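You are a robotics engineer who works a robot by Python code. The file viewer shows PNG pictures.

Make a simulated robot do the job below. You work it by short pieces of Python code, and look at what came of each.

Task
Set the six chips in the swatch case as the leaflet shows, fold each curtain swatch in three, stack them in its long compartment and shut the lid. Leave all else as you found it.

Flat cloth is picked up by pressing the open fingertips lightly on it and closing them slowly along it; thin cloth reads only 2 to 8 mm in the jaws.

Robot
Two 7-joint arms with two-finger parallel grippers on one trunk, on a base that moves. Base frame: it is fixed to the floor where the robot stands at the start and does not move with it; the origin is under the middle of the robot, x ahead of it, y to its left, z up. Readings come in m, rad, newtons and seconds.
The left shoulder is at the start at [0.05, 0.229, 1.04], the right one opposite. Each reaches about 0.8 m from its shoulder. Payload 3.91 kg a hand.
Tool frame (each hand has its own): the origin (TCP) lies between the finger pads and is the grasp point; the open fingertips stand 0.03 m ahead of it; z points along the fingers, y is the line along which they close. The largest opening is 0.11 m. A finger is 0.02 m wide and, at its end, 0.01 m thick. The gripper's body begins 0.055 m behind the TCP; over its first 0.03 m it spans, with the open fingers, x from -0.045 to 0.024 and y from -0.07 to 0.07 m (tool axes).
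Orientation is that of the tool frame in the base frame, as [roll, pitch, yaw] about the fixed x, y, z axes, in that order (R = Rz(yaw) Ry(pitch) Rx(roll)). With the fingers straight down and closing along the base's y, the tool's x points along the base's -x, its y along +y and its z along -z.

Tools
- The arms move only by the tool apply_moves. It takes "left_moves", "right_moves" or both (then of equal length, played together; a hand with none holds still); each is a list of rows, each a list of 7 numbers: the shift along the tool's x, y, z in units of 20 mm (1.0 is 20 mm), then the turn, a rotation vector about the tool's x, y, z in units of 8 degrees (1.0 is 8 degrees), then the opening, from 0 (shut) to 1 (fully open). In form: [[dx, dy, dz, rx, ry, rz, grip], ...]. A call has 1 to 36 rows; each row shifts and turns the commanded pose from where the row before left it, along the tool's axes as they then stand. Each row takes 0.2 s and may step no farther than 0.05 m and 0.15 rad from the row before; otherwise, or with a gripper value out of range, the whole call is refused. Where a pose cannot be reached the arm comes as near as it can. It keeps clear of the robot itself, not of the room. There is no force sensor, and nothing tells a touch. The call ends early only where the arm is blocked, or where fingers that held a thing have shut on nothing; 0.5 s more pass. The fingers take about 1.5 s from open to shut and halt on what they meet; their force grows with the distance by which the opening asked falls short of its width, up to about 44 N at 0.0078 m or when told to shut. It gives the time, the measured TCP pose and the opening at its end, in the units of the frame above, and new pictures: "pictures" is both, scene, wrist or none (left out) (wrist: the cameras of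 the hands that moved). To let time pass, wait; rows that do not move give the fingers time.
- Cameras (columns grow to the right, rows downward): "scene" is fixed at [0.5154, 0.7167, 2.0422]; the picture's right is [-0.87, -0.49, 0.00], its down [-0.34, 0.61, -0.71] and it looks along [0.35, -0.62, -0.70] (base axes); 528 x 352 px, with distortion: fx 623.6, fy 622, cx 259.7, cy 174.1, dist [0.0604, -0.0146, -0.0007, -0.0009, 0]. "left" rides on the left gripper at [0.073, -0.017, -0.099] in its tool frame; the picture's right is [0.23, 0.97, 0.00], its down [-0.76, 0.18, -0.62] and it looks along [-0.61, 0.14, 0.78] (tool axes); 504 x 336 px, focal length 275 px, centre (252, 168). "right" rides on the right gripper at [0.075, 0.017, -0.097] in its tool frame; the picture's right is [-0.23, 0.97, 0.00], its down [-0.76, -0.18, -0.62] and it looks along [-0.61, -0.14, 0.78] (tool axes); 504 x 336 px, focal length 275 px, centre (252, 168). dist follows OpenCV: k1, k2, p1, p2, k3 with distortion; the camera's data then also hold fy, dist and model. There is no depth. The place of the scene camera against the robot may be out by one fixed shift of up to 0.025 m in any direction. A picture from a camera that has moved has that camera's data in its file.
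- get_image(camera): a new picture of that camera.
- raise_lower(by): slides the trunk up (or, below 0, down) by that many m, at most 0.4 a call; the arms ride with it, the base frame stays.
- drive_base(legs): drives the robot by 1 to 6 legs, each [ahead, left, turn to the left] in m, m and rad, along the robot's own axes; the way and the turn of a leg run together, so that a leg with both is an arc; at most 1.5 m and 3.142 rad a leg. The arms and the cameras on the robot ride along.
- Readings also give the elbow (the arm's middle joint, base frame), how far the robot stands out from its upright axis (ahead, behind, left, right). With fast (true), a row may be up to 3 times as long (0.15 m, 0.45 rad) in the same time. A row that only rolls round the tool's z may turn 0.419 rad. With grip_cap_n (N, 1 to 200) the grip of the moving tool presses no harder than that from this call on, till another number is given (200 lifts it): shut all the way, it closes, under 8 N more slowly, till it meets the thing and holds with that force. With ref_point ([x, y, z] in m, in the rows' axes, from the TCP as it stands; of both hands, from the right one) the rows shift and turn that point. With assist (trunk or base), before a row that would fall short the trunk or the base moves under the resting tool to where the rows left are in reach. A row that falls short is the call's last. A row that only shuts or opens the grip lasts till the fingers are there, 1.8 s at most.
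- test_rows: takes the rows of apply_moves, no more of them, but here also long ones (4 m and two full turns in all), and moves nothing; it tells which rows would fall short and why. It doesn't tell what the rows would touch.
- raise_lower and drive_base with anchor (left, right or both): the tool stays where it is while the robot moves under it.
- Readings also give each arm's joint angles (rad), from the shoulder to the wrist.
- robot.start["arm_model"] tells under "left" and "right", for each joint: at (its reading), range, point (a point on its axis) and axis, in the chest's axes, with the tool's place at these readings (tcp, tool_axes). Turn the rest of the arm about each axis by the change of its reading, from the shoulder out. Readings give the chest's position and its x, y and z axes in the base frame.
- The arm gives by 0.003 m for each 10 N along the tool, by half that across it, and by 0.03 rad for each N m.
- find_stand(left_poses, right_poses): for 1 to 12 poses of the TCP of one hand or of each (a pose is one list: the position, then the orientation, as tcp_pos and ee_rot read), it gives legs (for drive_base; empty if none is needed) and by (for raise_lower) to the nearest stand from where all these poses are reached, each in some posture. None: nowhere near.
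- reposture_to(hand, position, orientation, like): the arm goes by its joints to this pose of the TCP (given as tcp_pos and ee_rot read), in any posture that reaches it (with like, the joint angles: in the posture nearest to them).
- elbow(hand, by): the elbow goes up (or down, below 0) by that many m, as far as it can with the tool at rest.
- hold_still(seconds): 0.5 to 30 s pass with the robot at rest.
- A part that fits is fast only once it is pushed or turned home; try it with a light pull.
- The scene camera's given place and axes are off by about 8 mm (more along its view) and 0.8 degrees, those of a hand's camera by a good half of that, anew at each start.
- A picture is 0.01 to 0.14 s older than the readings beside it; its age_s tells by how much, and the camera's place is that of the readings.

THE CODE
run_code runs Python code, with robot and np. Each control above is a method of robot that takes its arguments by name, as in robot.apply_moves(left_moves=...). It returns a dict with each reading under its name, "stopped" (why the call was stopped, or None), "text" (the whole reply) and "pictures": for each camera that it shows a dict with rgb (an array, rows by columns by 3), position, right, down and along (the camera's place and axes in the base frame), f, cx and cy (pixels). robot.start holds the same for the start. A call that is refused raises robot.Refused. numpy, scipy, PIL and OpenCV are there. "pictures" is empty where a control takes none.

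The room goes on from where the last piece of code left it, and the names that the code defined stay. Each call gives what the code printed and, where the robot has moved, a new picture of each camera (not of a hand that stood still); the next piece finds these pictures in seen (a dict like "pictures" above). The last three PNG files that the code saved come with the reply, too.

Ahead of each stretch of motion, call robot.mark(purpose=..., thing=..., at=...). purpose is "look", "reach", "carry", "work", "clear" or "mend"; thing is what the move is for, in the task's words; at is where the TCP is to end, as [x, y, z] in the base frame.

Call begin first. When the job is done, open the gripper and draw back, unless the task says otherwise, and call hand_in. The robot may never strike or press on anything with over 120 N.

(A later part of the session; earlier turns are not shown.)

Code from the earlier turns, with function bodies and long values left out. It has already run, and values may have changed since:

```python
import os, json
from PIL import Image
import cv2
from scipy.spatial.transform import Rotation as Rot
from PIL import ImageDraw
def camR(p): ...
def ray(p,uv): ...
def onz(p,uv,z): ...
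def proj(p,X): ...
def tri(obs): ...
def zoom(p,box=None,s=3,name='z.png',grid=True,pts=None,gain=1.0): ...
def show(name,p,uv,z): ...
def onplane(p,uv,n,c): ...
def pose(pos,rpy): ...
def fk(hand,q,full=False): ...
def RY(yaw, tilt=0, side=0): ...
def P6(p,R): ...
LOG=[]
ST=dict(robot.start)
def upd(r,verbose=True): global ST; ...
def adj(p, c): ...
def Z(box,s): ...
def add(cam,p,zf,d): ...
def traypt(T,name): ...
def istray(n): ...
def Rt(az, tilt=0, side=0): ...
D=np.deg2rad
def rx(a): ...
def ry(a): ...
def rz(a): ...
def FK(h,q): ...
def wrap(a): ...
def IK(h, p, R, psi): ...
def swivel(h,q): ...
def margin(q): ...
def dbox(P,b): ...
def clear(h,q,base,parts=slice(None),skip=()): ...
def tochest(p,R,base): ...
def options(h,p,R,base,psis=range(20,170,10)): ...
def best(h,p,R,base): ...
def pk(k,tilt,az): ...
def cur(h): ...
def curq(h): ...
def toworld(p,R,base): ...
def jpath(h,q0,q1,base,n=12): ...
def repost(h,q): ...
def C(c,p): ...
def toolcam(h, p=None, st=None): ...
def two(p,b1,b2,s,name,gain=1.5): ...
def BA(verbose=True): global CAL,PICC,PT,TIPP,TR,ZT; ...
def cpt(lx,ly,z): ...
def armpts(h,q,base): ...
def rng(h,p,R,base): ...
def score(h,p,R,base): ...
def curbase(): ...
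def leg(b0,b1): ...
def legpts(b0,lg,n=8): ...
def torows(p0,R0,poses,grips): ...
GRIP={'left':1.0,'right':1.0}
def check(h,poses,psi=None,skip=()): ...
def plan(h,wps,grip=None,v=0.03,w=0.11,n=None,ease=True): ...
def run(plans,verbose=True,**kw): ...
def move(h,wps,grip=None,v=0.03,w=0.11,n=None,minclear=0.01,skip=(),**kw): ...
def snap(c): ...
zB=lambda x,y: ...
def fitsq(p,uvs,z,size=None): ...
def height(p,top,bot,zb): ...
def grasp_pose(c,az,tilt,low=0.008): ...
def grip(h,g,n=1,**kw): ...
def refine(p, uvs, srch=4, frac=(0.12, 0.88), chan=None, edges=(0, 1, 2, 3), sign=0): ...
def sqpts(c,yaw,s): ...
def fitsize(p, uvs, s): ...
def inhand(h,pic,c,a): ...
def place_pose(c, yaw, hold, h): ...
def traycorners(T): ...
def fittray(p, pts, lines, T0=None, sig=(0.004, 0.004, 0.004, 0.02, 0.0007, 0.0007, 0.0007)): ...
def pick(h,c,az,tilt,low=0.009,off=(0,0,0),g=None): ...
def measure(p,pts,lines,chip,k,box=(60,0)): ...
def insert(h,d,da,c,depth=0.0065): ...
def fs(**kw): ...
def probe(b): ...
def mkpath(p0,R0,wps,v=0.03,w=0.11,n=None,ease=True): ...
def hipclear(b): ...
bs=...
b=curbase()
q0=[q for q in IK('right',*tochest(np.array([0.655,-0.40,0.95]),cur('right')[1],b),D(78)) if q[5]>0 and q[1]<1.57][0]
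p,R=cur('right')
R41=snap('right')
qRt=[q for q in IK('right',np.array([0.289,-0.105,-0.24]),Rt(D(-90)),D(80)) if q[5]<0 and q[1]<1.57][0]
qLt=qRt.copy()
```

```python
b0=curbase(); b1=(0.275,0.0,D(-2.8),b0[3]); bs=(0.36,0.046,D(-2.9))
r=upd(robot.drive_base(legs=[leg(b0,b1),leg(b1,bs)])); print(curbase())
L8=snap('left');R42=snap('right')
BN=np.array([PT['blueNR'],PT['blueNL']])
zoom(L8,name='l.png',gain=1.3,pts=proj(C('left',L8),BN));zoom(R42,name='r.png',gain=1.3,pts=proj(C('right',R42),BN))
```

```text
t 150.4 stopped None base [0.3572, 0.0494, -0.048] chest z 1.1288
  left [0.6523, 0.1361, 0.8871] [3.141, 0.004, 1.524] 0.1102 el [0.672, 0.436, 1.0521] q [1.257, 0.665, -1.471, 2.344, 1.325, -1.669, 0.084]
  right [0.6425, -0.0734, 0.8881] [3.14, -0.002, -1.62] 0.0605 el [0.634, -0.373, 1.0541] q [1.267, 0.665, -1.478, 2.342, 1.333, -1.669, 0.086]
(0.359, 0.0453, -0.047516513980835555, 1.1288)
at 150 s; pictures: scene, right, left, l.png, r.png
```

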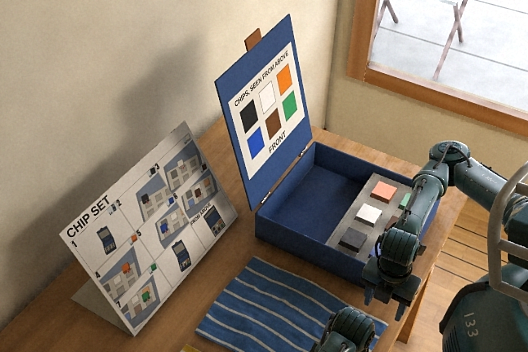

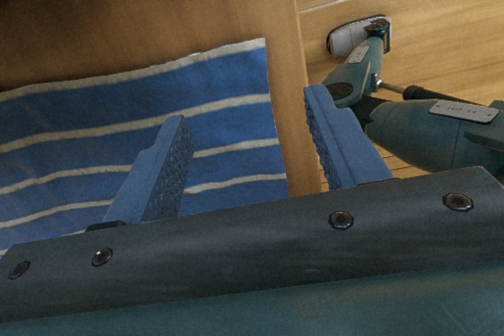

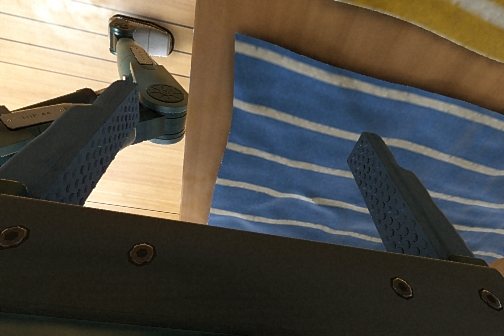

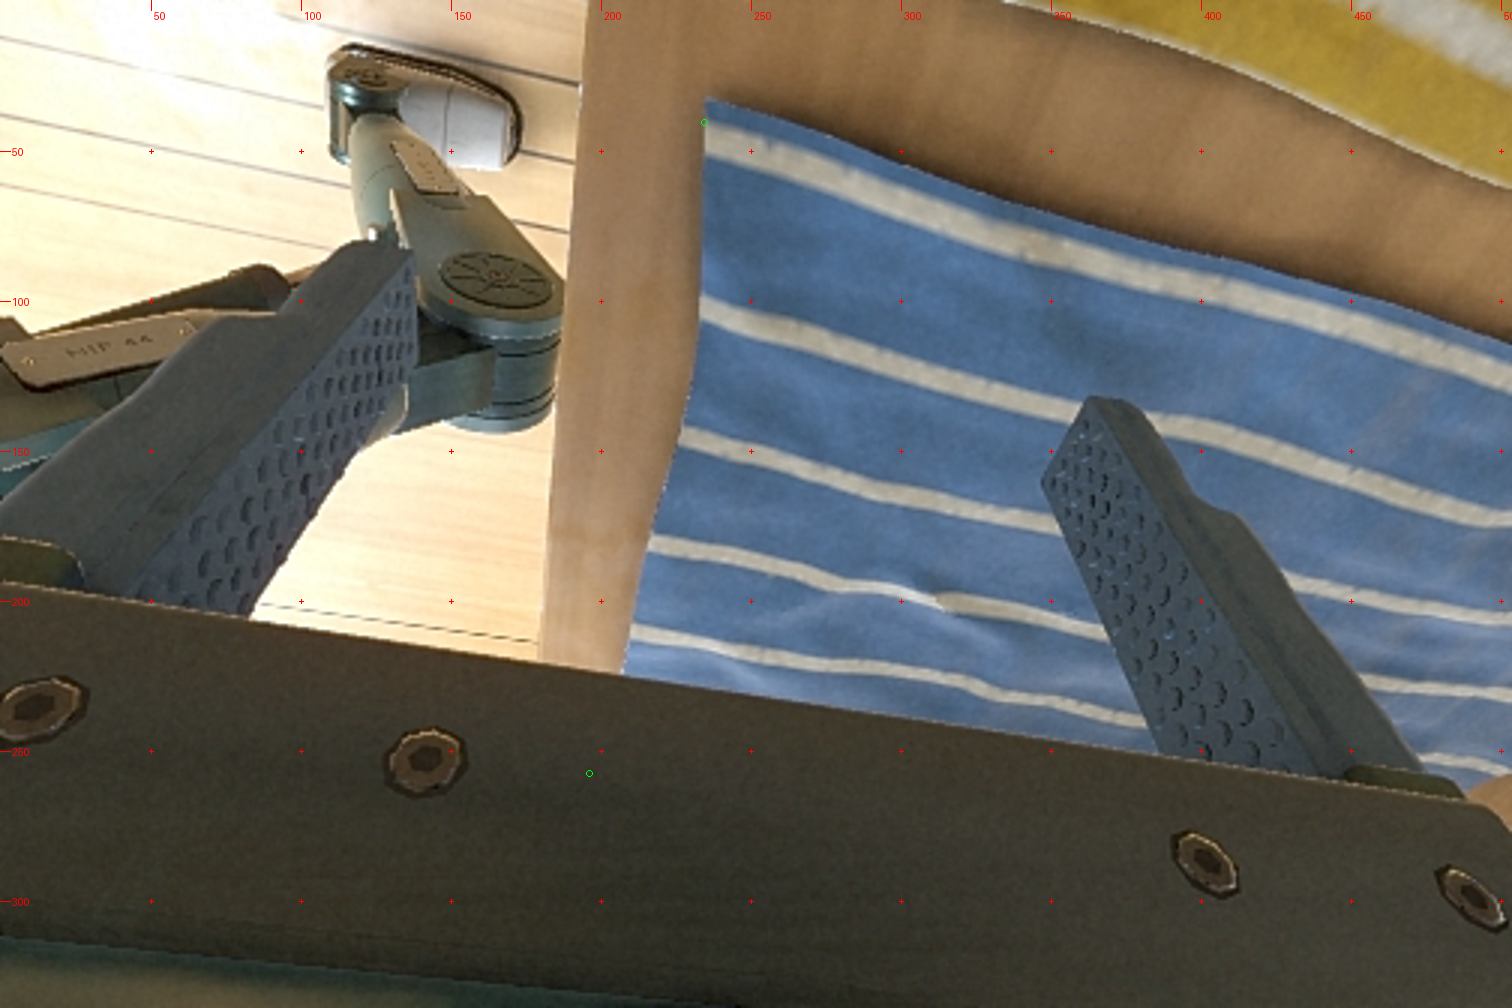

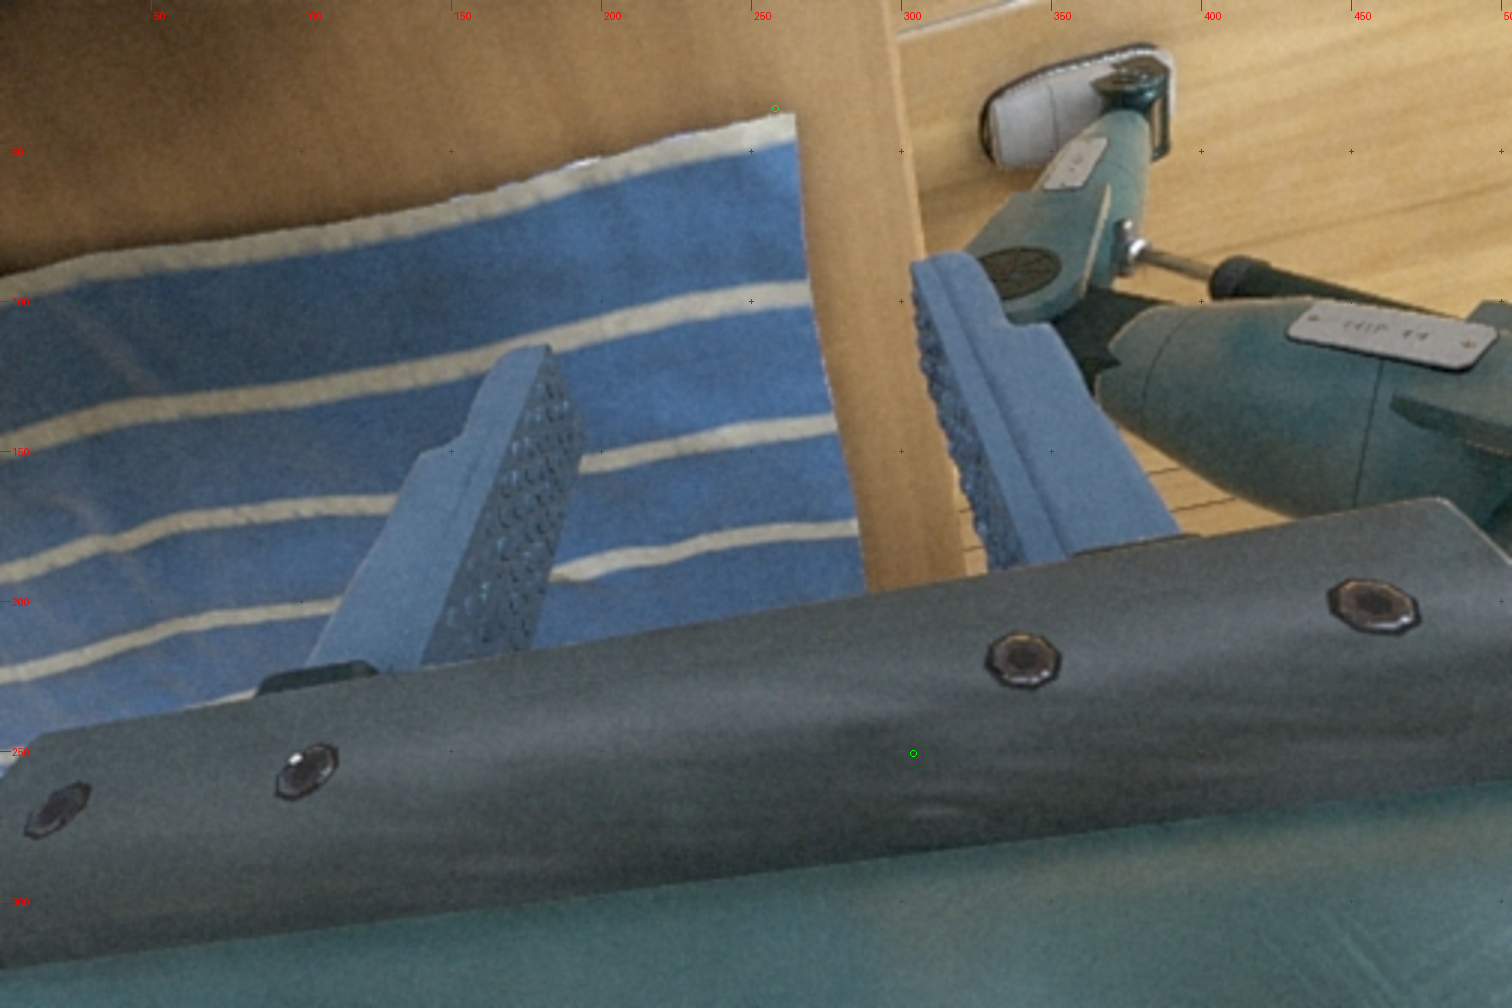

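```python
def handmask(h,p):
    # region of the hand picture not covered by the gripper body
    v,u=np.mgrid[0:336,0:504]
    return (v<(246-u*0.17)) if h=='right' else (v<(190+u*0.148))
def ortho(views,xr,yr,z=0.787,res=0.0007,name='o.png',gain=1.2,marks=None):
    # top view as the robot sees it: x up, y left; views side by side
    xs=np.arange(xr[1],xr[0],-res); ys=np.arange(yr[1],yr[0],-res); X,Y=np.meshgrid(xs,ys,indexing='ij')
    P=np.stack([X.ravel(),Y.ravel(),np.full(X.size,z)],1); ims=[]
    for c,p in views:
        pc=C(c,p); uv=proj(pc,P).astype(np.float32); uv[((P-pc['position'])@pc['along'])<0.01]=-9
        rgb=(255*(p['rgb']/255.)**(1/gain)).astype(np.uint8)
        if c!='scene': rgb=rgb*handmask(c,p)[...,None].astype(np.uint8)
        im=Image.fromarray(cv2.remap(rgb,uv[:,0].reshape(X.shape),uv[:,1].reshape(X.shape),cv2.INTER_CUBIC)); d=ImageDraw.Draw(im)
        for x in np.arange(np.ceil(xr[0]/0.02)*0.02,xr[1],0.02):
            r=(xr[1]-x)/res; d.text((2,r-5),'%.2f'%x,fill=(255,60,60))
            for y in np.arange(np.ceil(yr[0]/0.02)*0.02,yr[1],0.02):
                cc=(yr[1]-y)/res; d.line([(cc-2,r),(cc+2,r)],fill=(255,0,0)); d.line([(cc,r-2),(cc,r+2)],fill=(255,0,0))
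        for y in np.arange(np.ceil(yr[0]/0.04)*0.04,yr[1],0.04): d.text(((yr[1]-y)/res-12,2),'%.2f'%y,fill=(255,60,60))
        for m in (marks if marks is not None else []):
            cc,r=(yr[1]-m[1])/res,(xr[1]-m[0])/res; d.ellipse([cc-3,r-3,cc+3,r+3],outline=(0,255,0))
        ims.append(im)
    out=Image.new('RGB',(sum(i.width+6 for i in ims),ims[0].height),(255,255,255)); x=0
    for i in ims: out.paste(i,(x,0)); x+=i.width+6
    out.save(name)
S3=snap('scene')
ortho([('left',L8),('right',R42),('scene',S3)],(0.58,1.04),(-0.15,0.2),marks=[PT[k] for k in('blueNR','blueNL','blueFR','blueFL')])
for c,p,uvs in (('left',L8,[(704,97),(700,290),(683,430),(645,540)]),('right',R42,[(795,111),(810,290),(836,420),(858,525)])):
    print(c,[onz(C(c,p),np.array(uv)/3-.5,0.786)[:2] for uv in uvs])
print(tri([(C('left',L8),np.array((683,437))/3-.5),(C('right',R42),np.array((858,527))/3-.5)]), tri([(C('left',L8),np.array((647,545))/3-.5),(C('right',R42),np.array((858,527))/3-.5)]),tri([(C('left',L8),np.array((630,632))/3-.5),(C('right',R42),np.array((836,423))/3-.5)]))
```

```text
left [array([0.6359, 0.1606]), array([0.6413, 0.117 ]), array([0.6425, 0.075 ]), array([0.6361, 0.0323])]
right [array([ 0.6227, -0.0907]), array([ 0.6297, -0.0482]), array([ 0.6319, -0.0075]), array([0.6339, 0.0331])]
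(array([0.6395, 0.0557, 0.7608]), [0.0037, 0.0037]) (array([0.6354, 0.0322, 0.7879]), [0.0015, 0.0015]) (array([ 0.6337, -0.0079,  0.788 ]), [0.0016, 0.0016])
at 150 s; pictures: o.png
```

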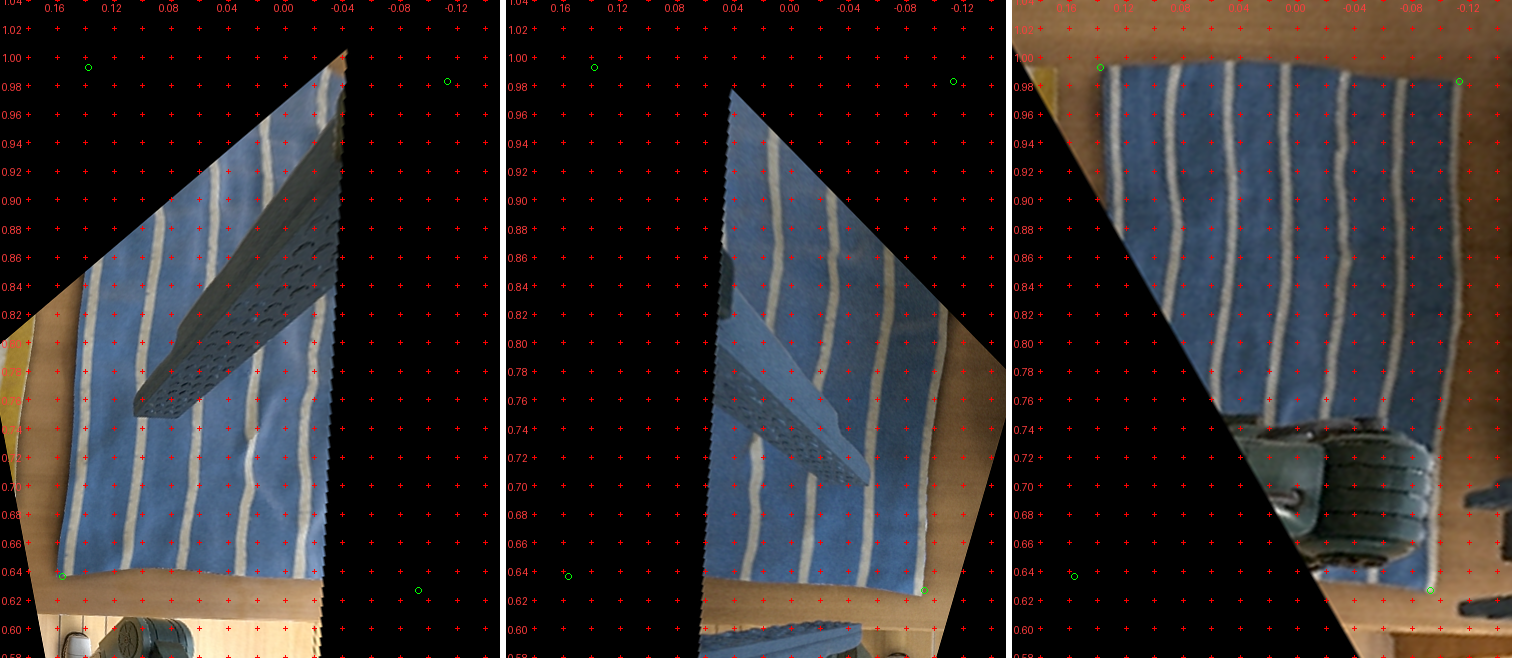

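```python
def HR(h,yaw,side=0): return Rt(yaw+(np.pi/2 if h=='left' else -np.pi/2),0,side)
def plan2(wl,wr,gl=None,gr=None,v=0.03,w=0.11,n=None,ease=True):
    N=n or max(len(plan('left',wl,gl,v,w)[0]),len(plan('right',wr,gr,v,w)[0]))
    return {'left':plan('left',wl,gl,v,w,N,ease),'right':plan('right',wr,gr,v,w,N,ease)}
def safe(pls,minclear=0.01,skip=()):
    for h in pls: assert check(h,pls[h][0],skip=skip)>minclear
    t=robot.test_rows(**{h+'_moves':torows(*cur(h),*pls[h]) for h in pls})['text']
    assert t.startswith('every') or 'fall' not in t,t
    return pls
yw=D(-3)
PL=np.array([0.657,0.138,0.8125]); PR=np.array([0.644,-0.070,0.8125])
robot.mark(purpose='reach',thing='blue curtain swatch',at=[float(x) for x in PR])
pls=plan2([(PL+[0,0,0.012],HR('left',yw))],[(PR+[0,0,0.012],HR('right',yw))],0.42,0.42,n=7)
for h,P in (('left',PL),('right',PR)):
    for dz in (0.006,0.002,0.0): pls[h][0].append((P+[0,0,dz],HR(h,yw))); pls[h][1].append(0.42)
run(safe(pls),grip_cap_n=200)
L9=snap('left');R43=snap('right')
def both(l,r,name='b.png',box=(100,20,420,230),s=3,gain=1.3):
    zoom(l,box,s,'a.png',gain=gain,grid=False);a=Image.open('a.png').copy();zoom(r,box,s,'a.png',gain=gain,grid=False);b=Image.open('a.png').copy()
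    im=Image.new('RGB',(a.width+b.width+6,a.height));im.paste(a,(0,0));im.paste(b,(a.width+6,0));im.save(name);os.remove('a.png')
both(L9,R43)
```

```text
left rows 10 swivel 79 clear (0.08, 'table', 9) margin 0.17
right rows 10 swivel 80 clear (0.023, 'case', 9) margin 0.17
left t 152.6 at [0.6574 0.1386 0.8128] err [0.0004 0.0006 0.0003] ang [-0.22  0.1   0.32] w 0.0464 swivel 79 q [ 1.119  0.677 -1.597  2.246  1.103 -1.548  0.007] chest 1.1289
right t 152.6 at [ 0.6443 -0.07    0.8134] err [0.0003 0.     0.0009] ang [0.   0.09 0.18] w 0.0464 swivel 79 q [ 1.126  0.654 -1.607  2.246  1.105 -1.553  0.033] chest 1.1289
at 153 s; pictures: scene, right, left, b.png
```

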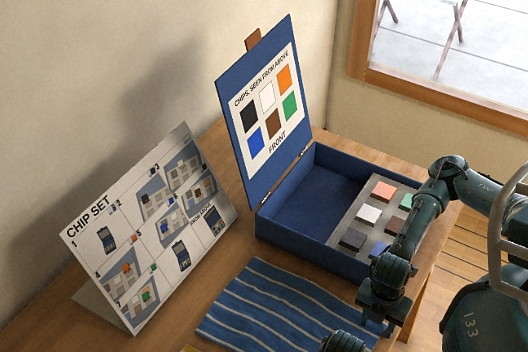

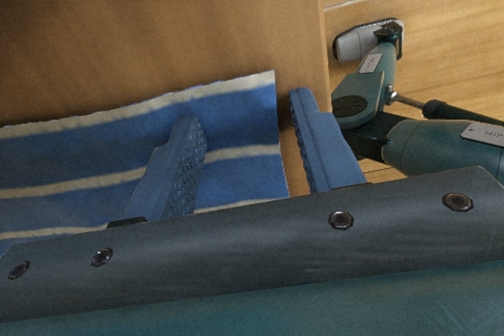

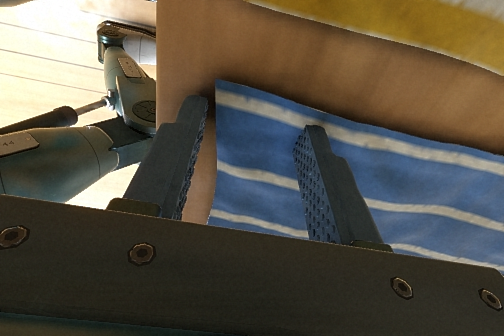

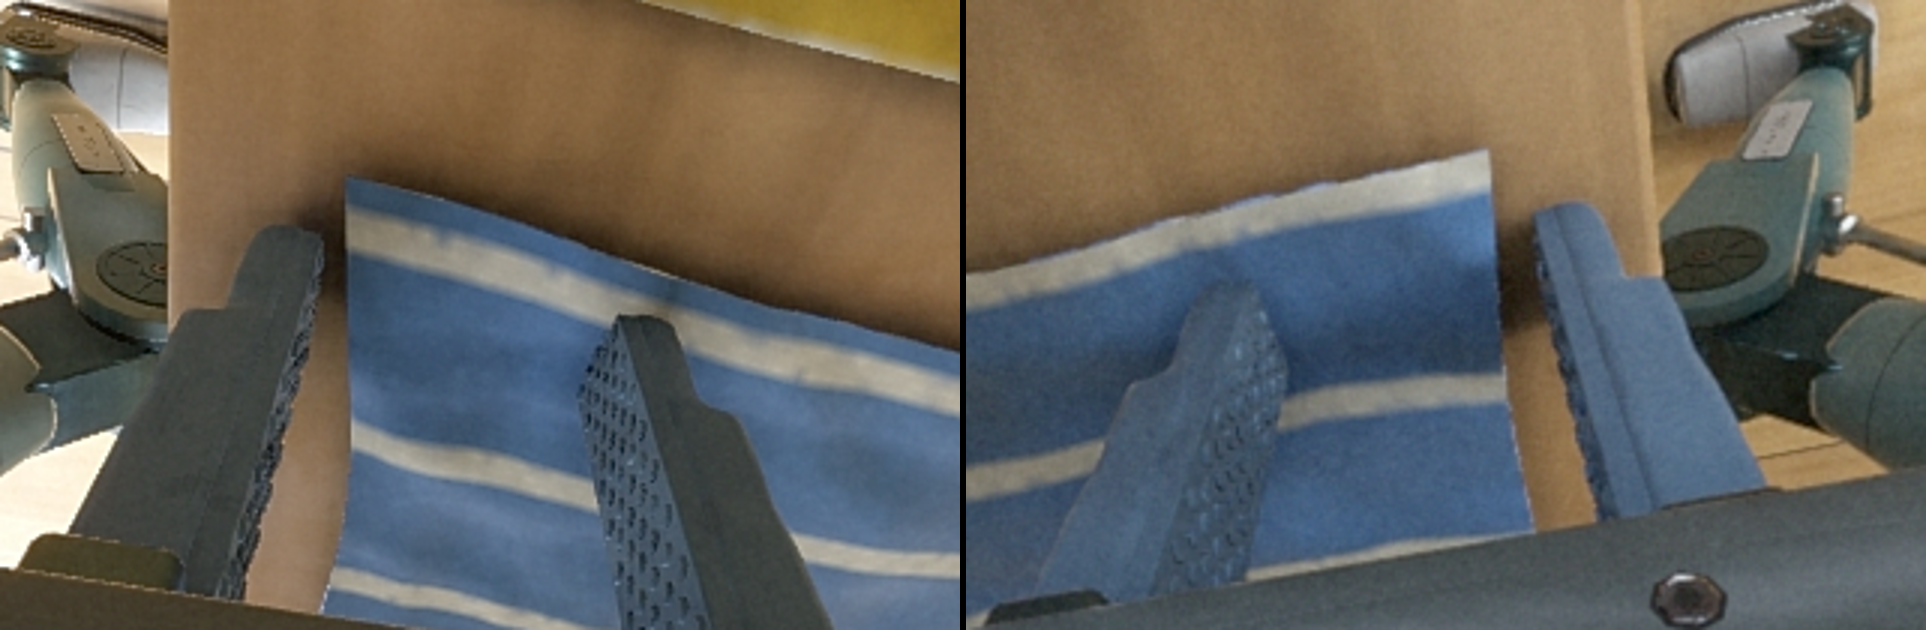

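```python
zb=Z((100,20),3); zbr=lambda x,y:zb(x-966,y)
for a,b in [((704,97),(346,177)),((700,308),(352,437)),((683,437),(332,581))]:
    print('left',tri([(C('left',L8),np.array(a)/3-.5),(C('left',L9),zb(*b))]))
for a,b in [((795,111),(1488,149)),((810,291),(1505,388))]:
    print('right',tri([(C('right',R42),np.array(a)/3-.5),(C('right',R43),zbr(*b))]))
print(cur('left')[0][2]-0.0295,cur('right')[0][2]-0.0295)
```

```text
left (array([0.6363, 0.1614, 0.7897]), [0.0004, 0.0004])
left (array([0.6422, 0.1129, 0.7875]), [0.0002, 0.0002])
left (array([0.6425, 0.0737, 0.7875]), [0.0002, 0.0002])
right (array([ 0.623 , -0.0912,  0.7883]), [0.0003, 0.0003])
right (array([ 0.6297, -0.0507,  0.792 ]), [0.0003, 0.0003])
0.7833 0.7839
at 153 s; pictures: none, as the robot has not moved
```

```python
def shift(dl,dr,gs,**kw):
    pls={}
    for h,d in (('left',dl),('right',dr)):
        p,R=cur(h); n=len(gs); pls[h]=([(p+np.array(d)*(i+1)/n,R) for i in range(n)],list(gs))
    return run(pls,**kw)
shift([0,0,-0.0025],[0,0,-0.0025],[0.42])
L10=snap('left');R44=snap('right'); both(L10,R44)
```

```text
left t 153.4 at [0.6574 0.1382 0.812 ] err [ 0.     -0.0004  0.0017] ang [ 0.44 -0.32 -0.4 ] w 0.0464 swivel 79 q [ 1.119  0.67  -1.6    2.243  1.098 -1.553  0.005] chest 1.129
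right t 153.4 at [ 0.6441 -0.0699  0.813 ] err [-0.0002  0.0001  0.0021] ang [-0.02 -0.47 -0.06] w 0.0464 swivel 79 q [ 1.124  0.653 -1.609  2.25   1.094 -1.555  0.038] chest 1.129
at 153 s; pictures: scene, b.png
```

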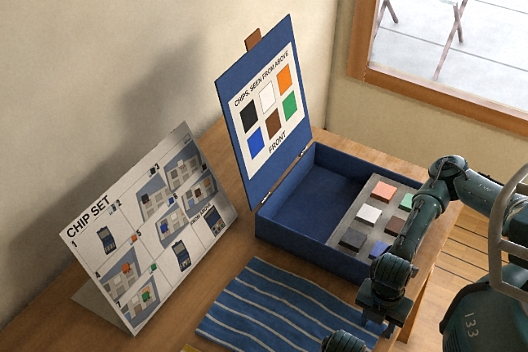

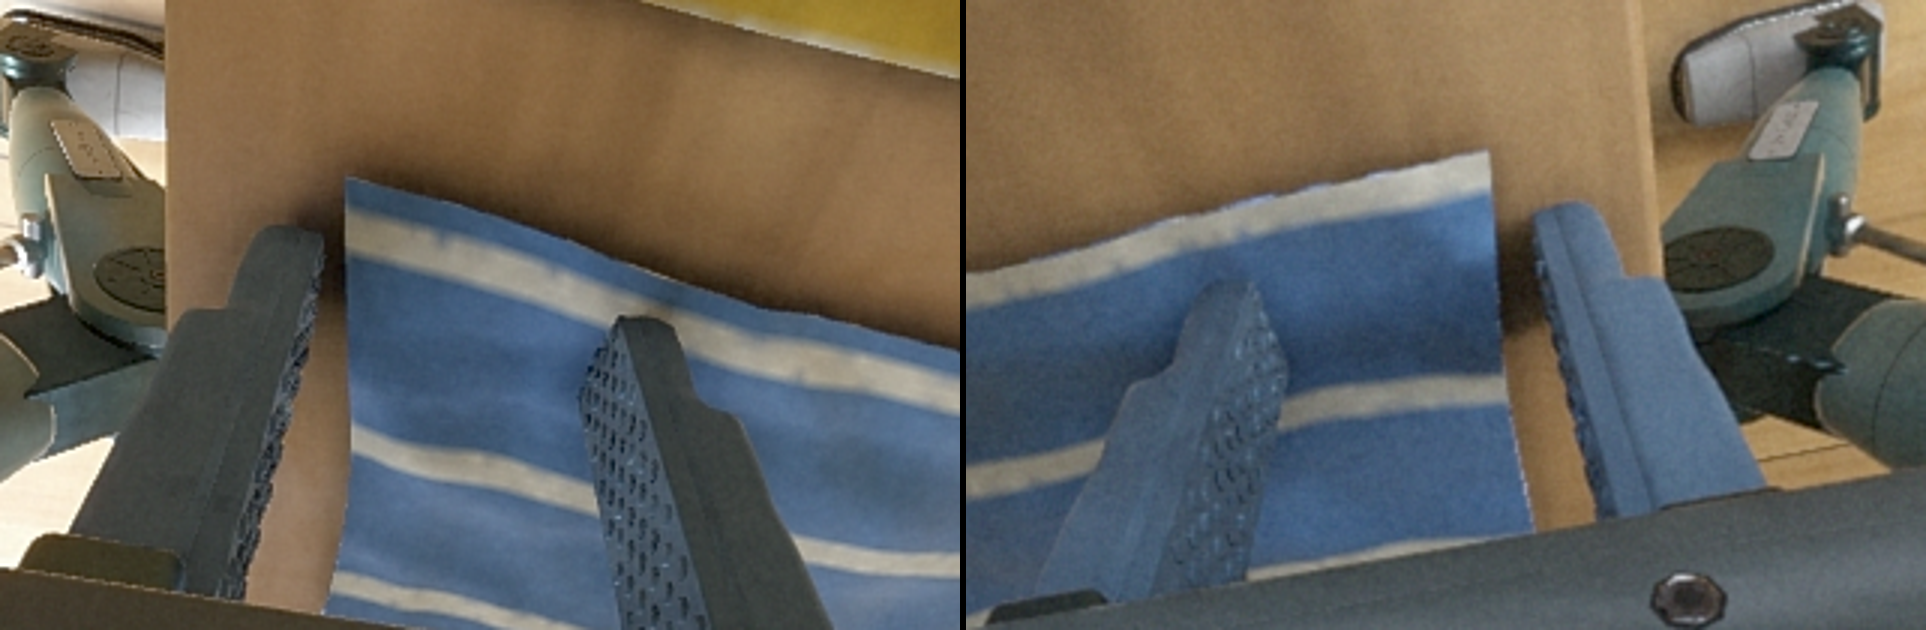

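```python
CMD={'left':(PL+[0,0,-0.0025],HR('left',yw)),'right':(PR+[0,0,-0.0025],HR('right',yw))}
def meas(h): return np.array(ST[h+'_tcp_pos']),Rot.from_euler('xyz',ST[h+'_ee_rot']).as_matrix()
def cur(h): return (CMD[h][0].copy(),CMD[h][1].copy()) if CMD.get(h) else meas(h)
def run(plans,verbose=True,**kw):
    a={}
    for h,(poses,gs) in plans.items(): a[h+'_moves']=torows(*cur(h),poses,gs)
    r=upd(robot.apply_moves(**a,**kw),False)
    for h,(poses,gs) in plans.items(): GRIP[h]=gs[-1]; CMD[h]=poses[-1]
    if r['stopped']: print('STOPPED',r['stopped'],r['text'][:400]); CMD.clear()
    for h,(poses,gs) in plans.items():
        p,R=meas(h)
        if verbose: print(h,'t',r['time_s'],'at',p,'err',p-poses[-1][0],'ang',np.rad2deg(Rot.from_matrix(R@poses[-1][1].T).as_rotvec()).round(2),'w',r[h+'_grip_width'],'swivel',round(np.rad2deg(swivel(h,curq(h)))),'margin',round(margin(curq(h)),2),'chest',curbase()[3])
    return r
def snap(c):
    p=robot.get_image(camera=c)['pictures'][c]
    if c!='scene': p['tool']=meas(c)
    LOG.append((c,p)); return p
robot.mark(purpose='work',thing='blue curtain swatch',at=[float(x) for x in PR])
shift([0,0,0],[0,0,0],[0.37,0.32,0.27,0.22,0.17,0.125,0.0])
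L11=snap('left');R45=snap('right'); both(L11,R45)
```

```text
left t 161.0 at [0.6566 0.1381 0.8121] err [-0.0004  0.0001  0.0021] ang [ 0.06  0.03 -0.08] w 0.004 swivel 79 margin 0.27 chest 1.1288
right t 161.0 at [ 0.6442 -0.0695  0.8133] err [0.0002 0.0005 0.0033] ang [-0.12 -0.09  0.18] w 0.0047 swivel 79 margin 0.27 chest 1.1288
at 161 s; pictures: scene, right, left, b.png
```

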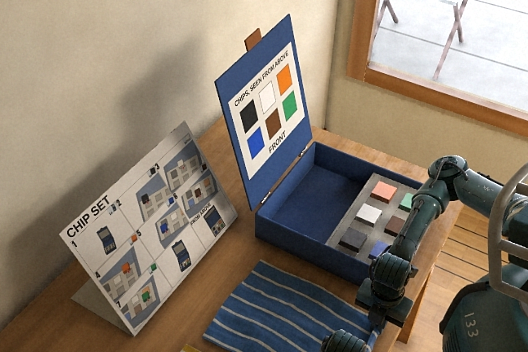

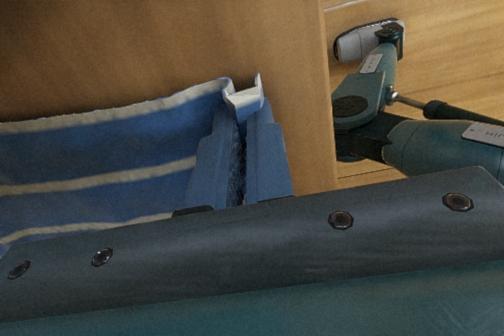

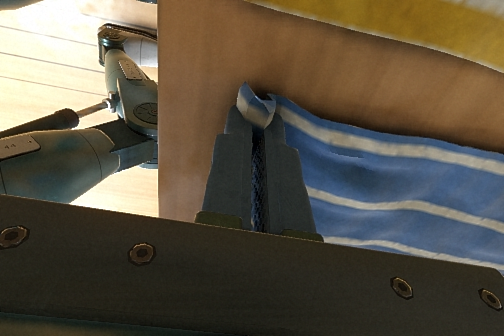

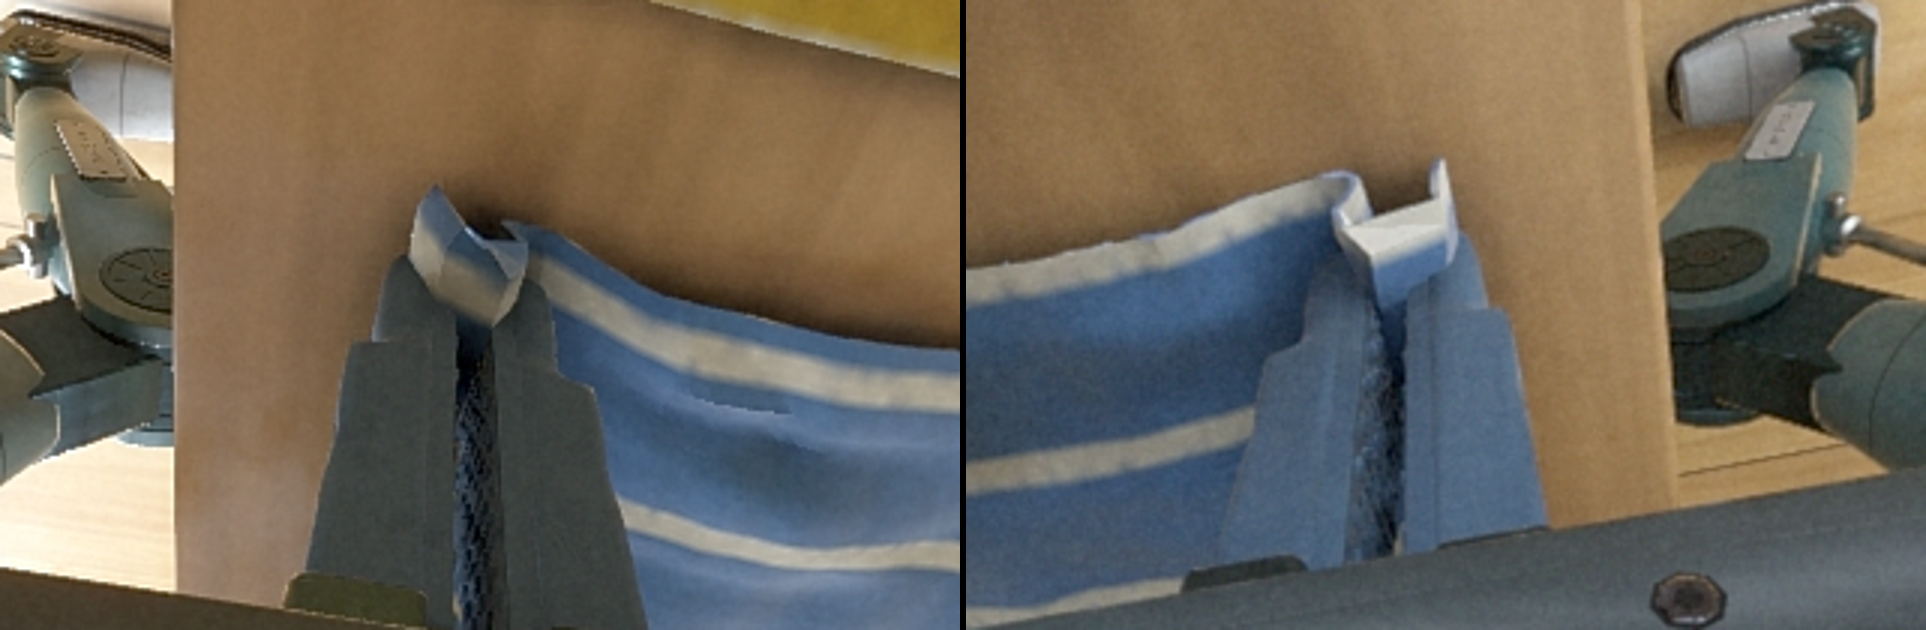

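```python
S4=snap('scene')
ortho([('scene',S3),('scene',S4),('left',L11)],(0.58,1.04),(-0.15,0.2))
```

```text
at 161 s; pictures: o.png
```

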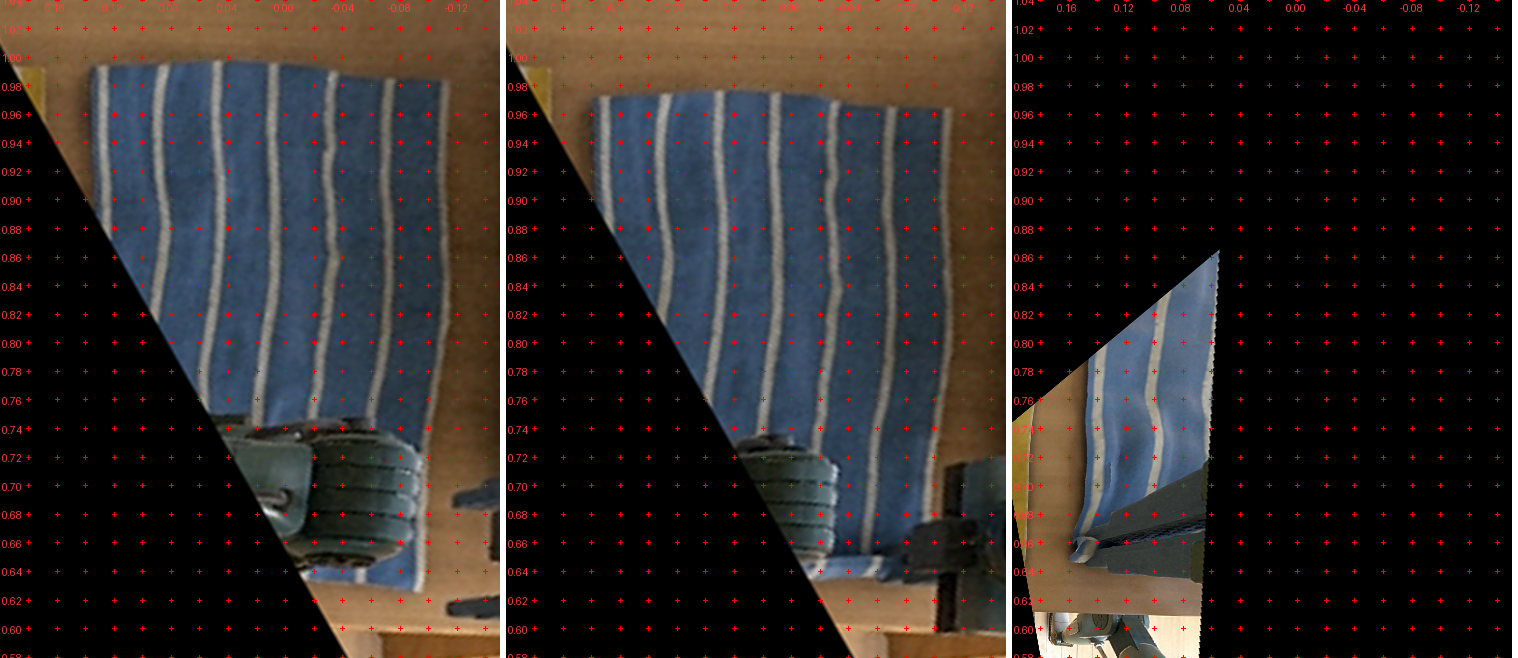

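```python
def arc(dl,dr,hgt,z0,zend,n=14):
    pls={}
    for h,d in (('left',dl),('right',dr)):
        p,R=cur(h); poses=[]
        for i in range(1,n+1):
            s=i/n; th=np.pi*(s-0.6*np.sin(2*np.pi*s)/(2*np.pi)); f=(1-np.cos(th))/2
            q=p+np.array([d[0],d[1],0])*f; q[2]=z0+hgt*np.sin(th)+zend*f; poses.append((q,R))
        pls[h]=(poses,[0]*n)
    return pls
ZC=0.813
robot.mark(purpose='work',thing='blue curtain swatch',at=[0.794,-0.085,0.824])
run(safe(arc((0.15,-0.015),(0.15,-0.015),0.06,ZC,0.012)))
L12=snap('left');R46=snap('right');S5=snap('scene'); both(L12,R46,box=(0,0,504,250),s=2); zoom(S5,(170,230,420,352),6,name='s.png',gain=1.3)
```

```text
left rows 14 swivel 79 clear (0.087, 'table', 0) margin 0.25
right rows 14 swivel 79 clear (0.029, 'case', 0) margin 0.25
left t 164.3 at [0.8071 0.1224 0.8255] err [ 0.0001 -0.0006  0.0005] ang [-0.11  0.1  -0.08] w 0.0025 swivel 81 margin 0.49 chest 1.1289
right t 164.3 at [ 0.7941 -0.0841  0.8257] err [0.0001 0.0009 0.0007] ang [-0.   -0.09  0.18] w 0.0025 swivel 82 margin 0.5 chest 1.1289
at 164 s; pictures: scene, right, left, s.png
```

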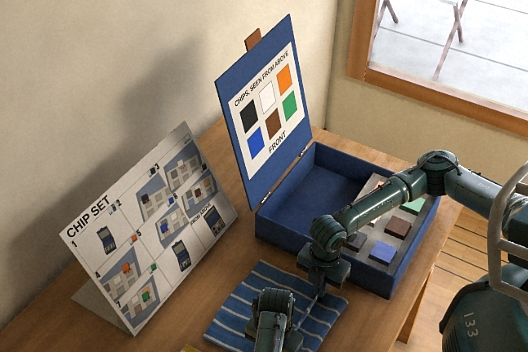

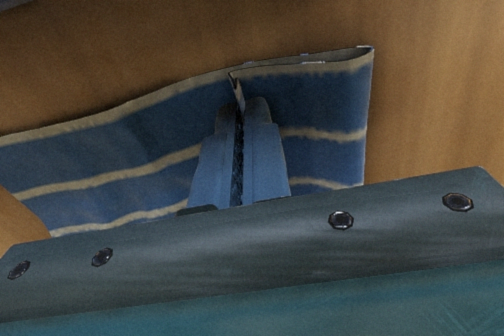

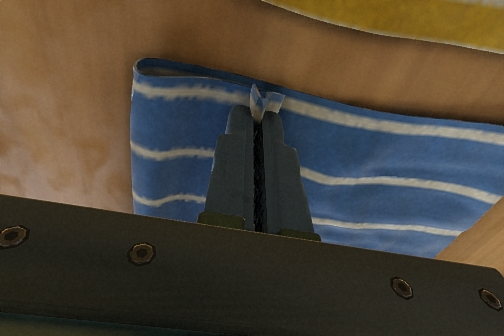

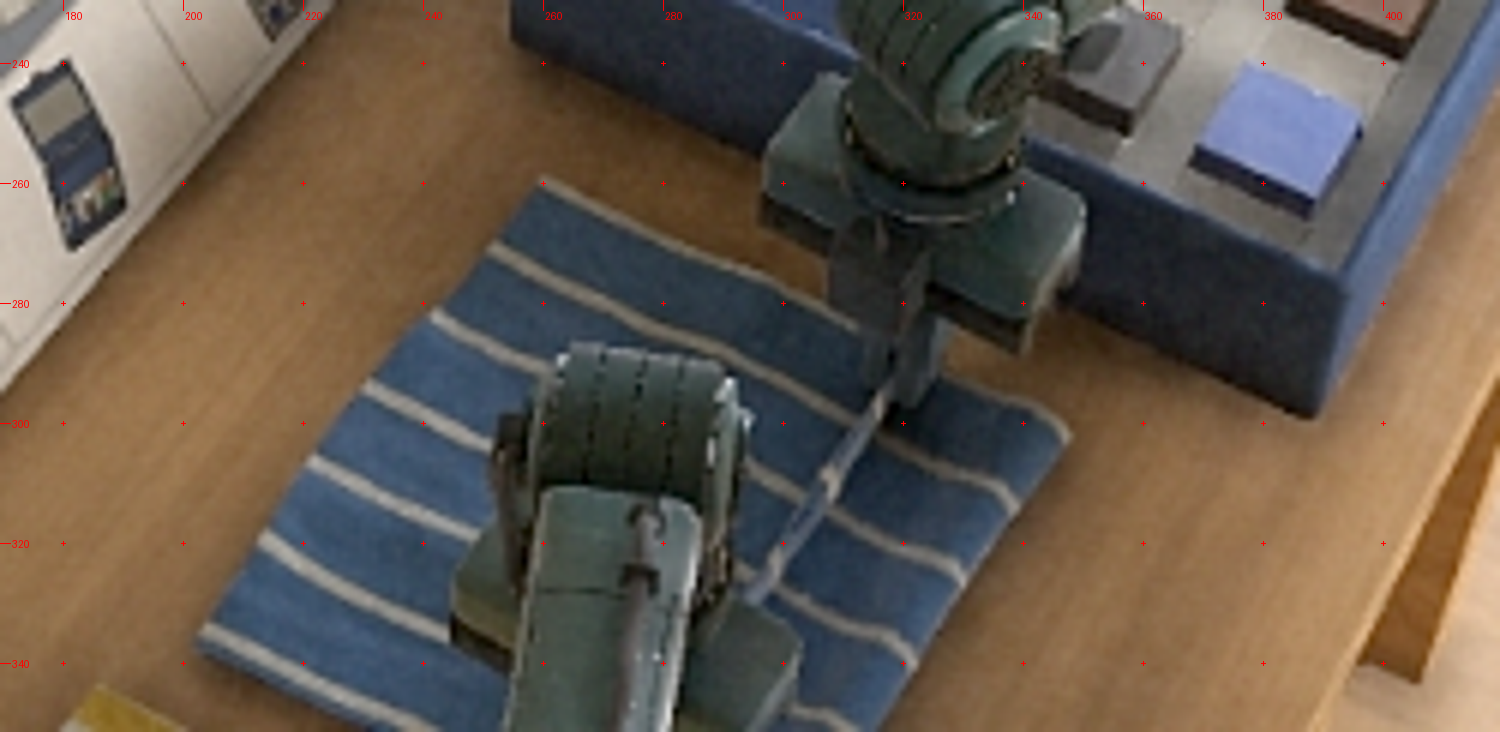

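```python
shift([0.02,-0.001,0.002],[0.02,-0.001,0.002],[0.15,0.3,0.42])
L13=snap('left');R47=snap('right');S6=snap('scene'); both(L13,R47,box=(90,20,420,230),s=3)
```

```text
left t 165.3 at [0.8275 0.1217 0.8271] err [ 0.0005 -0.0003  0.0001] ang [-0.1   0.21 -0.08] w 0.0461 swivel 81 margin 0.49 chest 1.1288
right t 165.3 at [ 0.8144 -0.0855  0.8267] err [ 0.0004  0.0005 -0.0003] ang [-0.12 -0.02  0.18] w 0.0457 swivel 82 margin 0.5 chest 1.1288
at 165 s; pictures: scene, right, left, b.png
```

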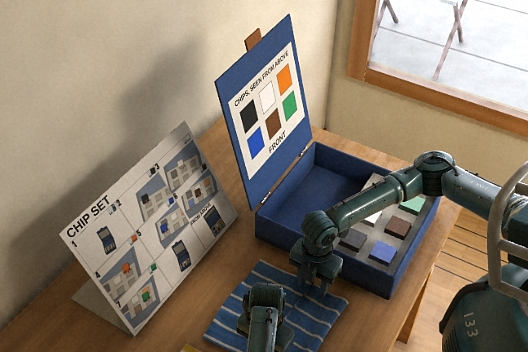

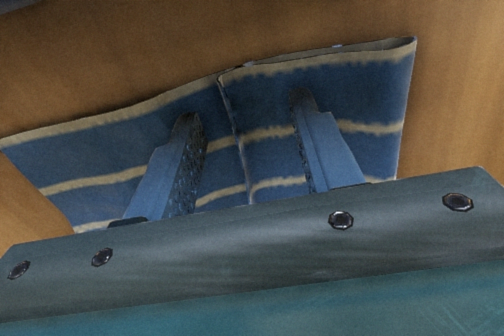

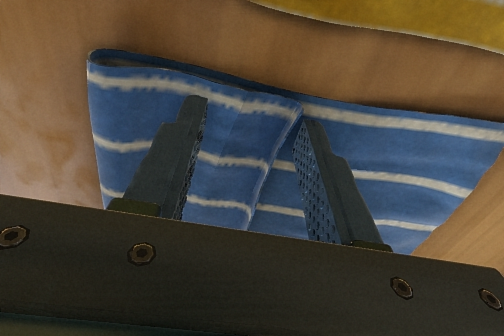

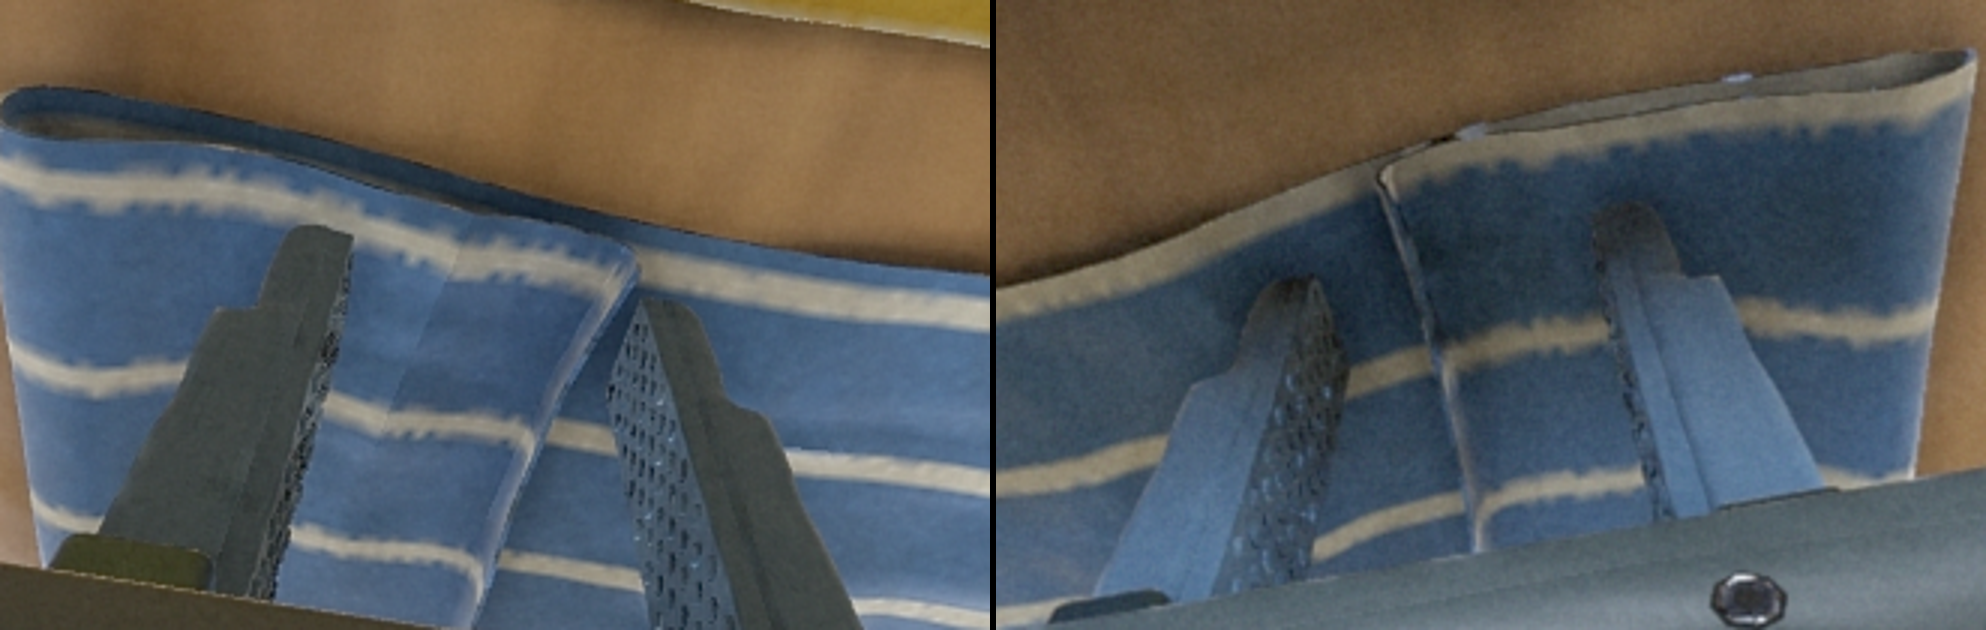

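```python
L13=snap('left');R47=snap('right');S6=snap('scene')
ortho([('left',L13),('right',R47),('scene',S6)],(0.66,1.02),(-0.15,0.2),z=0.793)
```

```text
at 165 s; pictures: o.png
```

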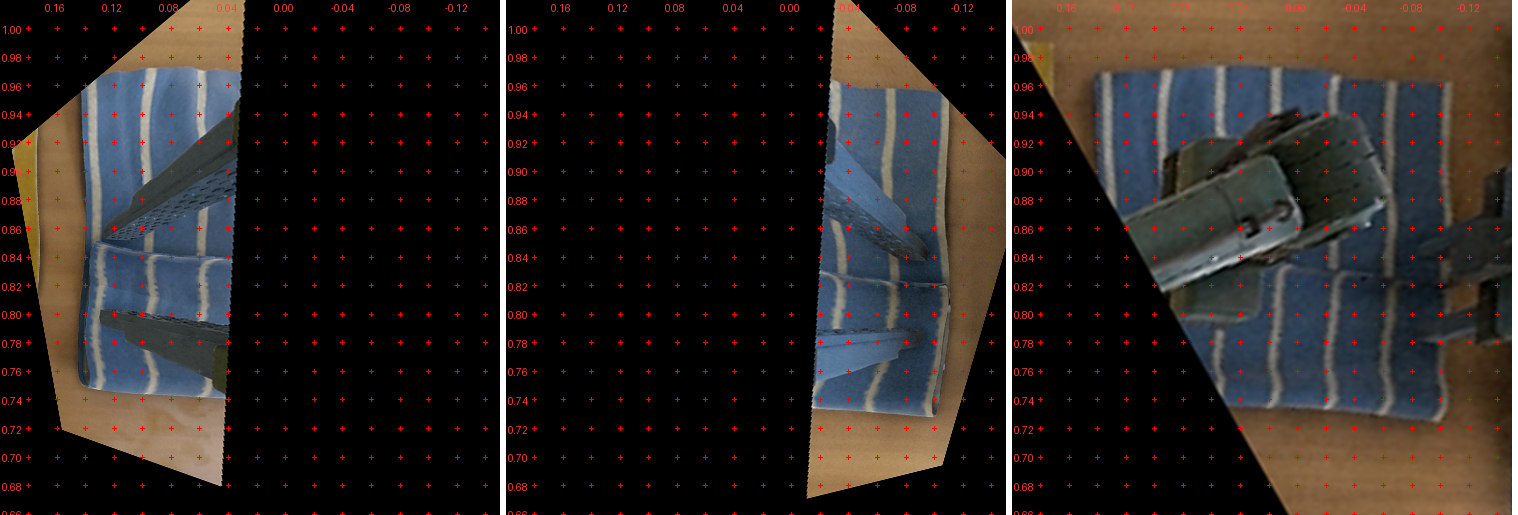

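```python
PL=np.array([0.956,0.120,0.824]); PR=np.array([0.946,-0.087,0.824])
robot.mark(purpose='work',thing='blue curtain swatch',at=[float(x) for x in PR])
pl_,pr_=cur('left')[0],cur('right')[0]
pls=plan2([((pl_[0]+0.015,pl_[1],0.8228),HR('left',yw)),((pl_[0]+0.075,0.12,0.8225),HR('left',yw)),(PL,HR('left',yw))],[((pr_[0]+0.015,pr_[1],0.8228),HR('right',yw)),((pr_[0]+0.075,-0.087,0.8225),HR('right',yw)),(PR,HR('right',yw))],v=0.018)
run(safe(pls))
L14=snap('left');R48=snap('right');S7=snap('scene'); both(L14,R48,box=(0,0,504,250),s=2,name='b2.png')
ortho([('left',L14),('right',R48),('scene',S7)],(0.66,1.02),(-0.15,0.2),z=0.790)
```

```text
left rows 10 swivel 81 clear (0.091, 'table', 6) margin 0.5
right rows 10 swivel 82 clear (0.027, 'case', 6) margin 0.5
left t 167.7 at [0.9562 0.1199 0.824 ] err [ 0.0002 -0.0001  0.    ] ang [-0.   -0.09 -0.08] w 0.0461 swivel 81 margin 0.55 chest 1.1282
right t 167.7 at [ 0.9458 -0.0865  0.8242] err [-0.0002  0.0005  0.0002] ang [ 0.11 -0.1   0.18] w 0.0457 swivel 80 margin 0.54 chest 1.1282
at 168 s; pictures: scene, right, left, o.png
```

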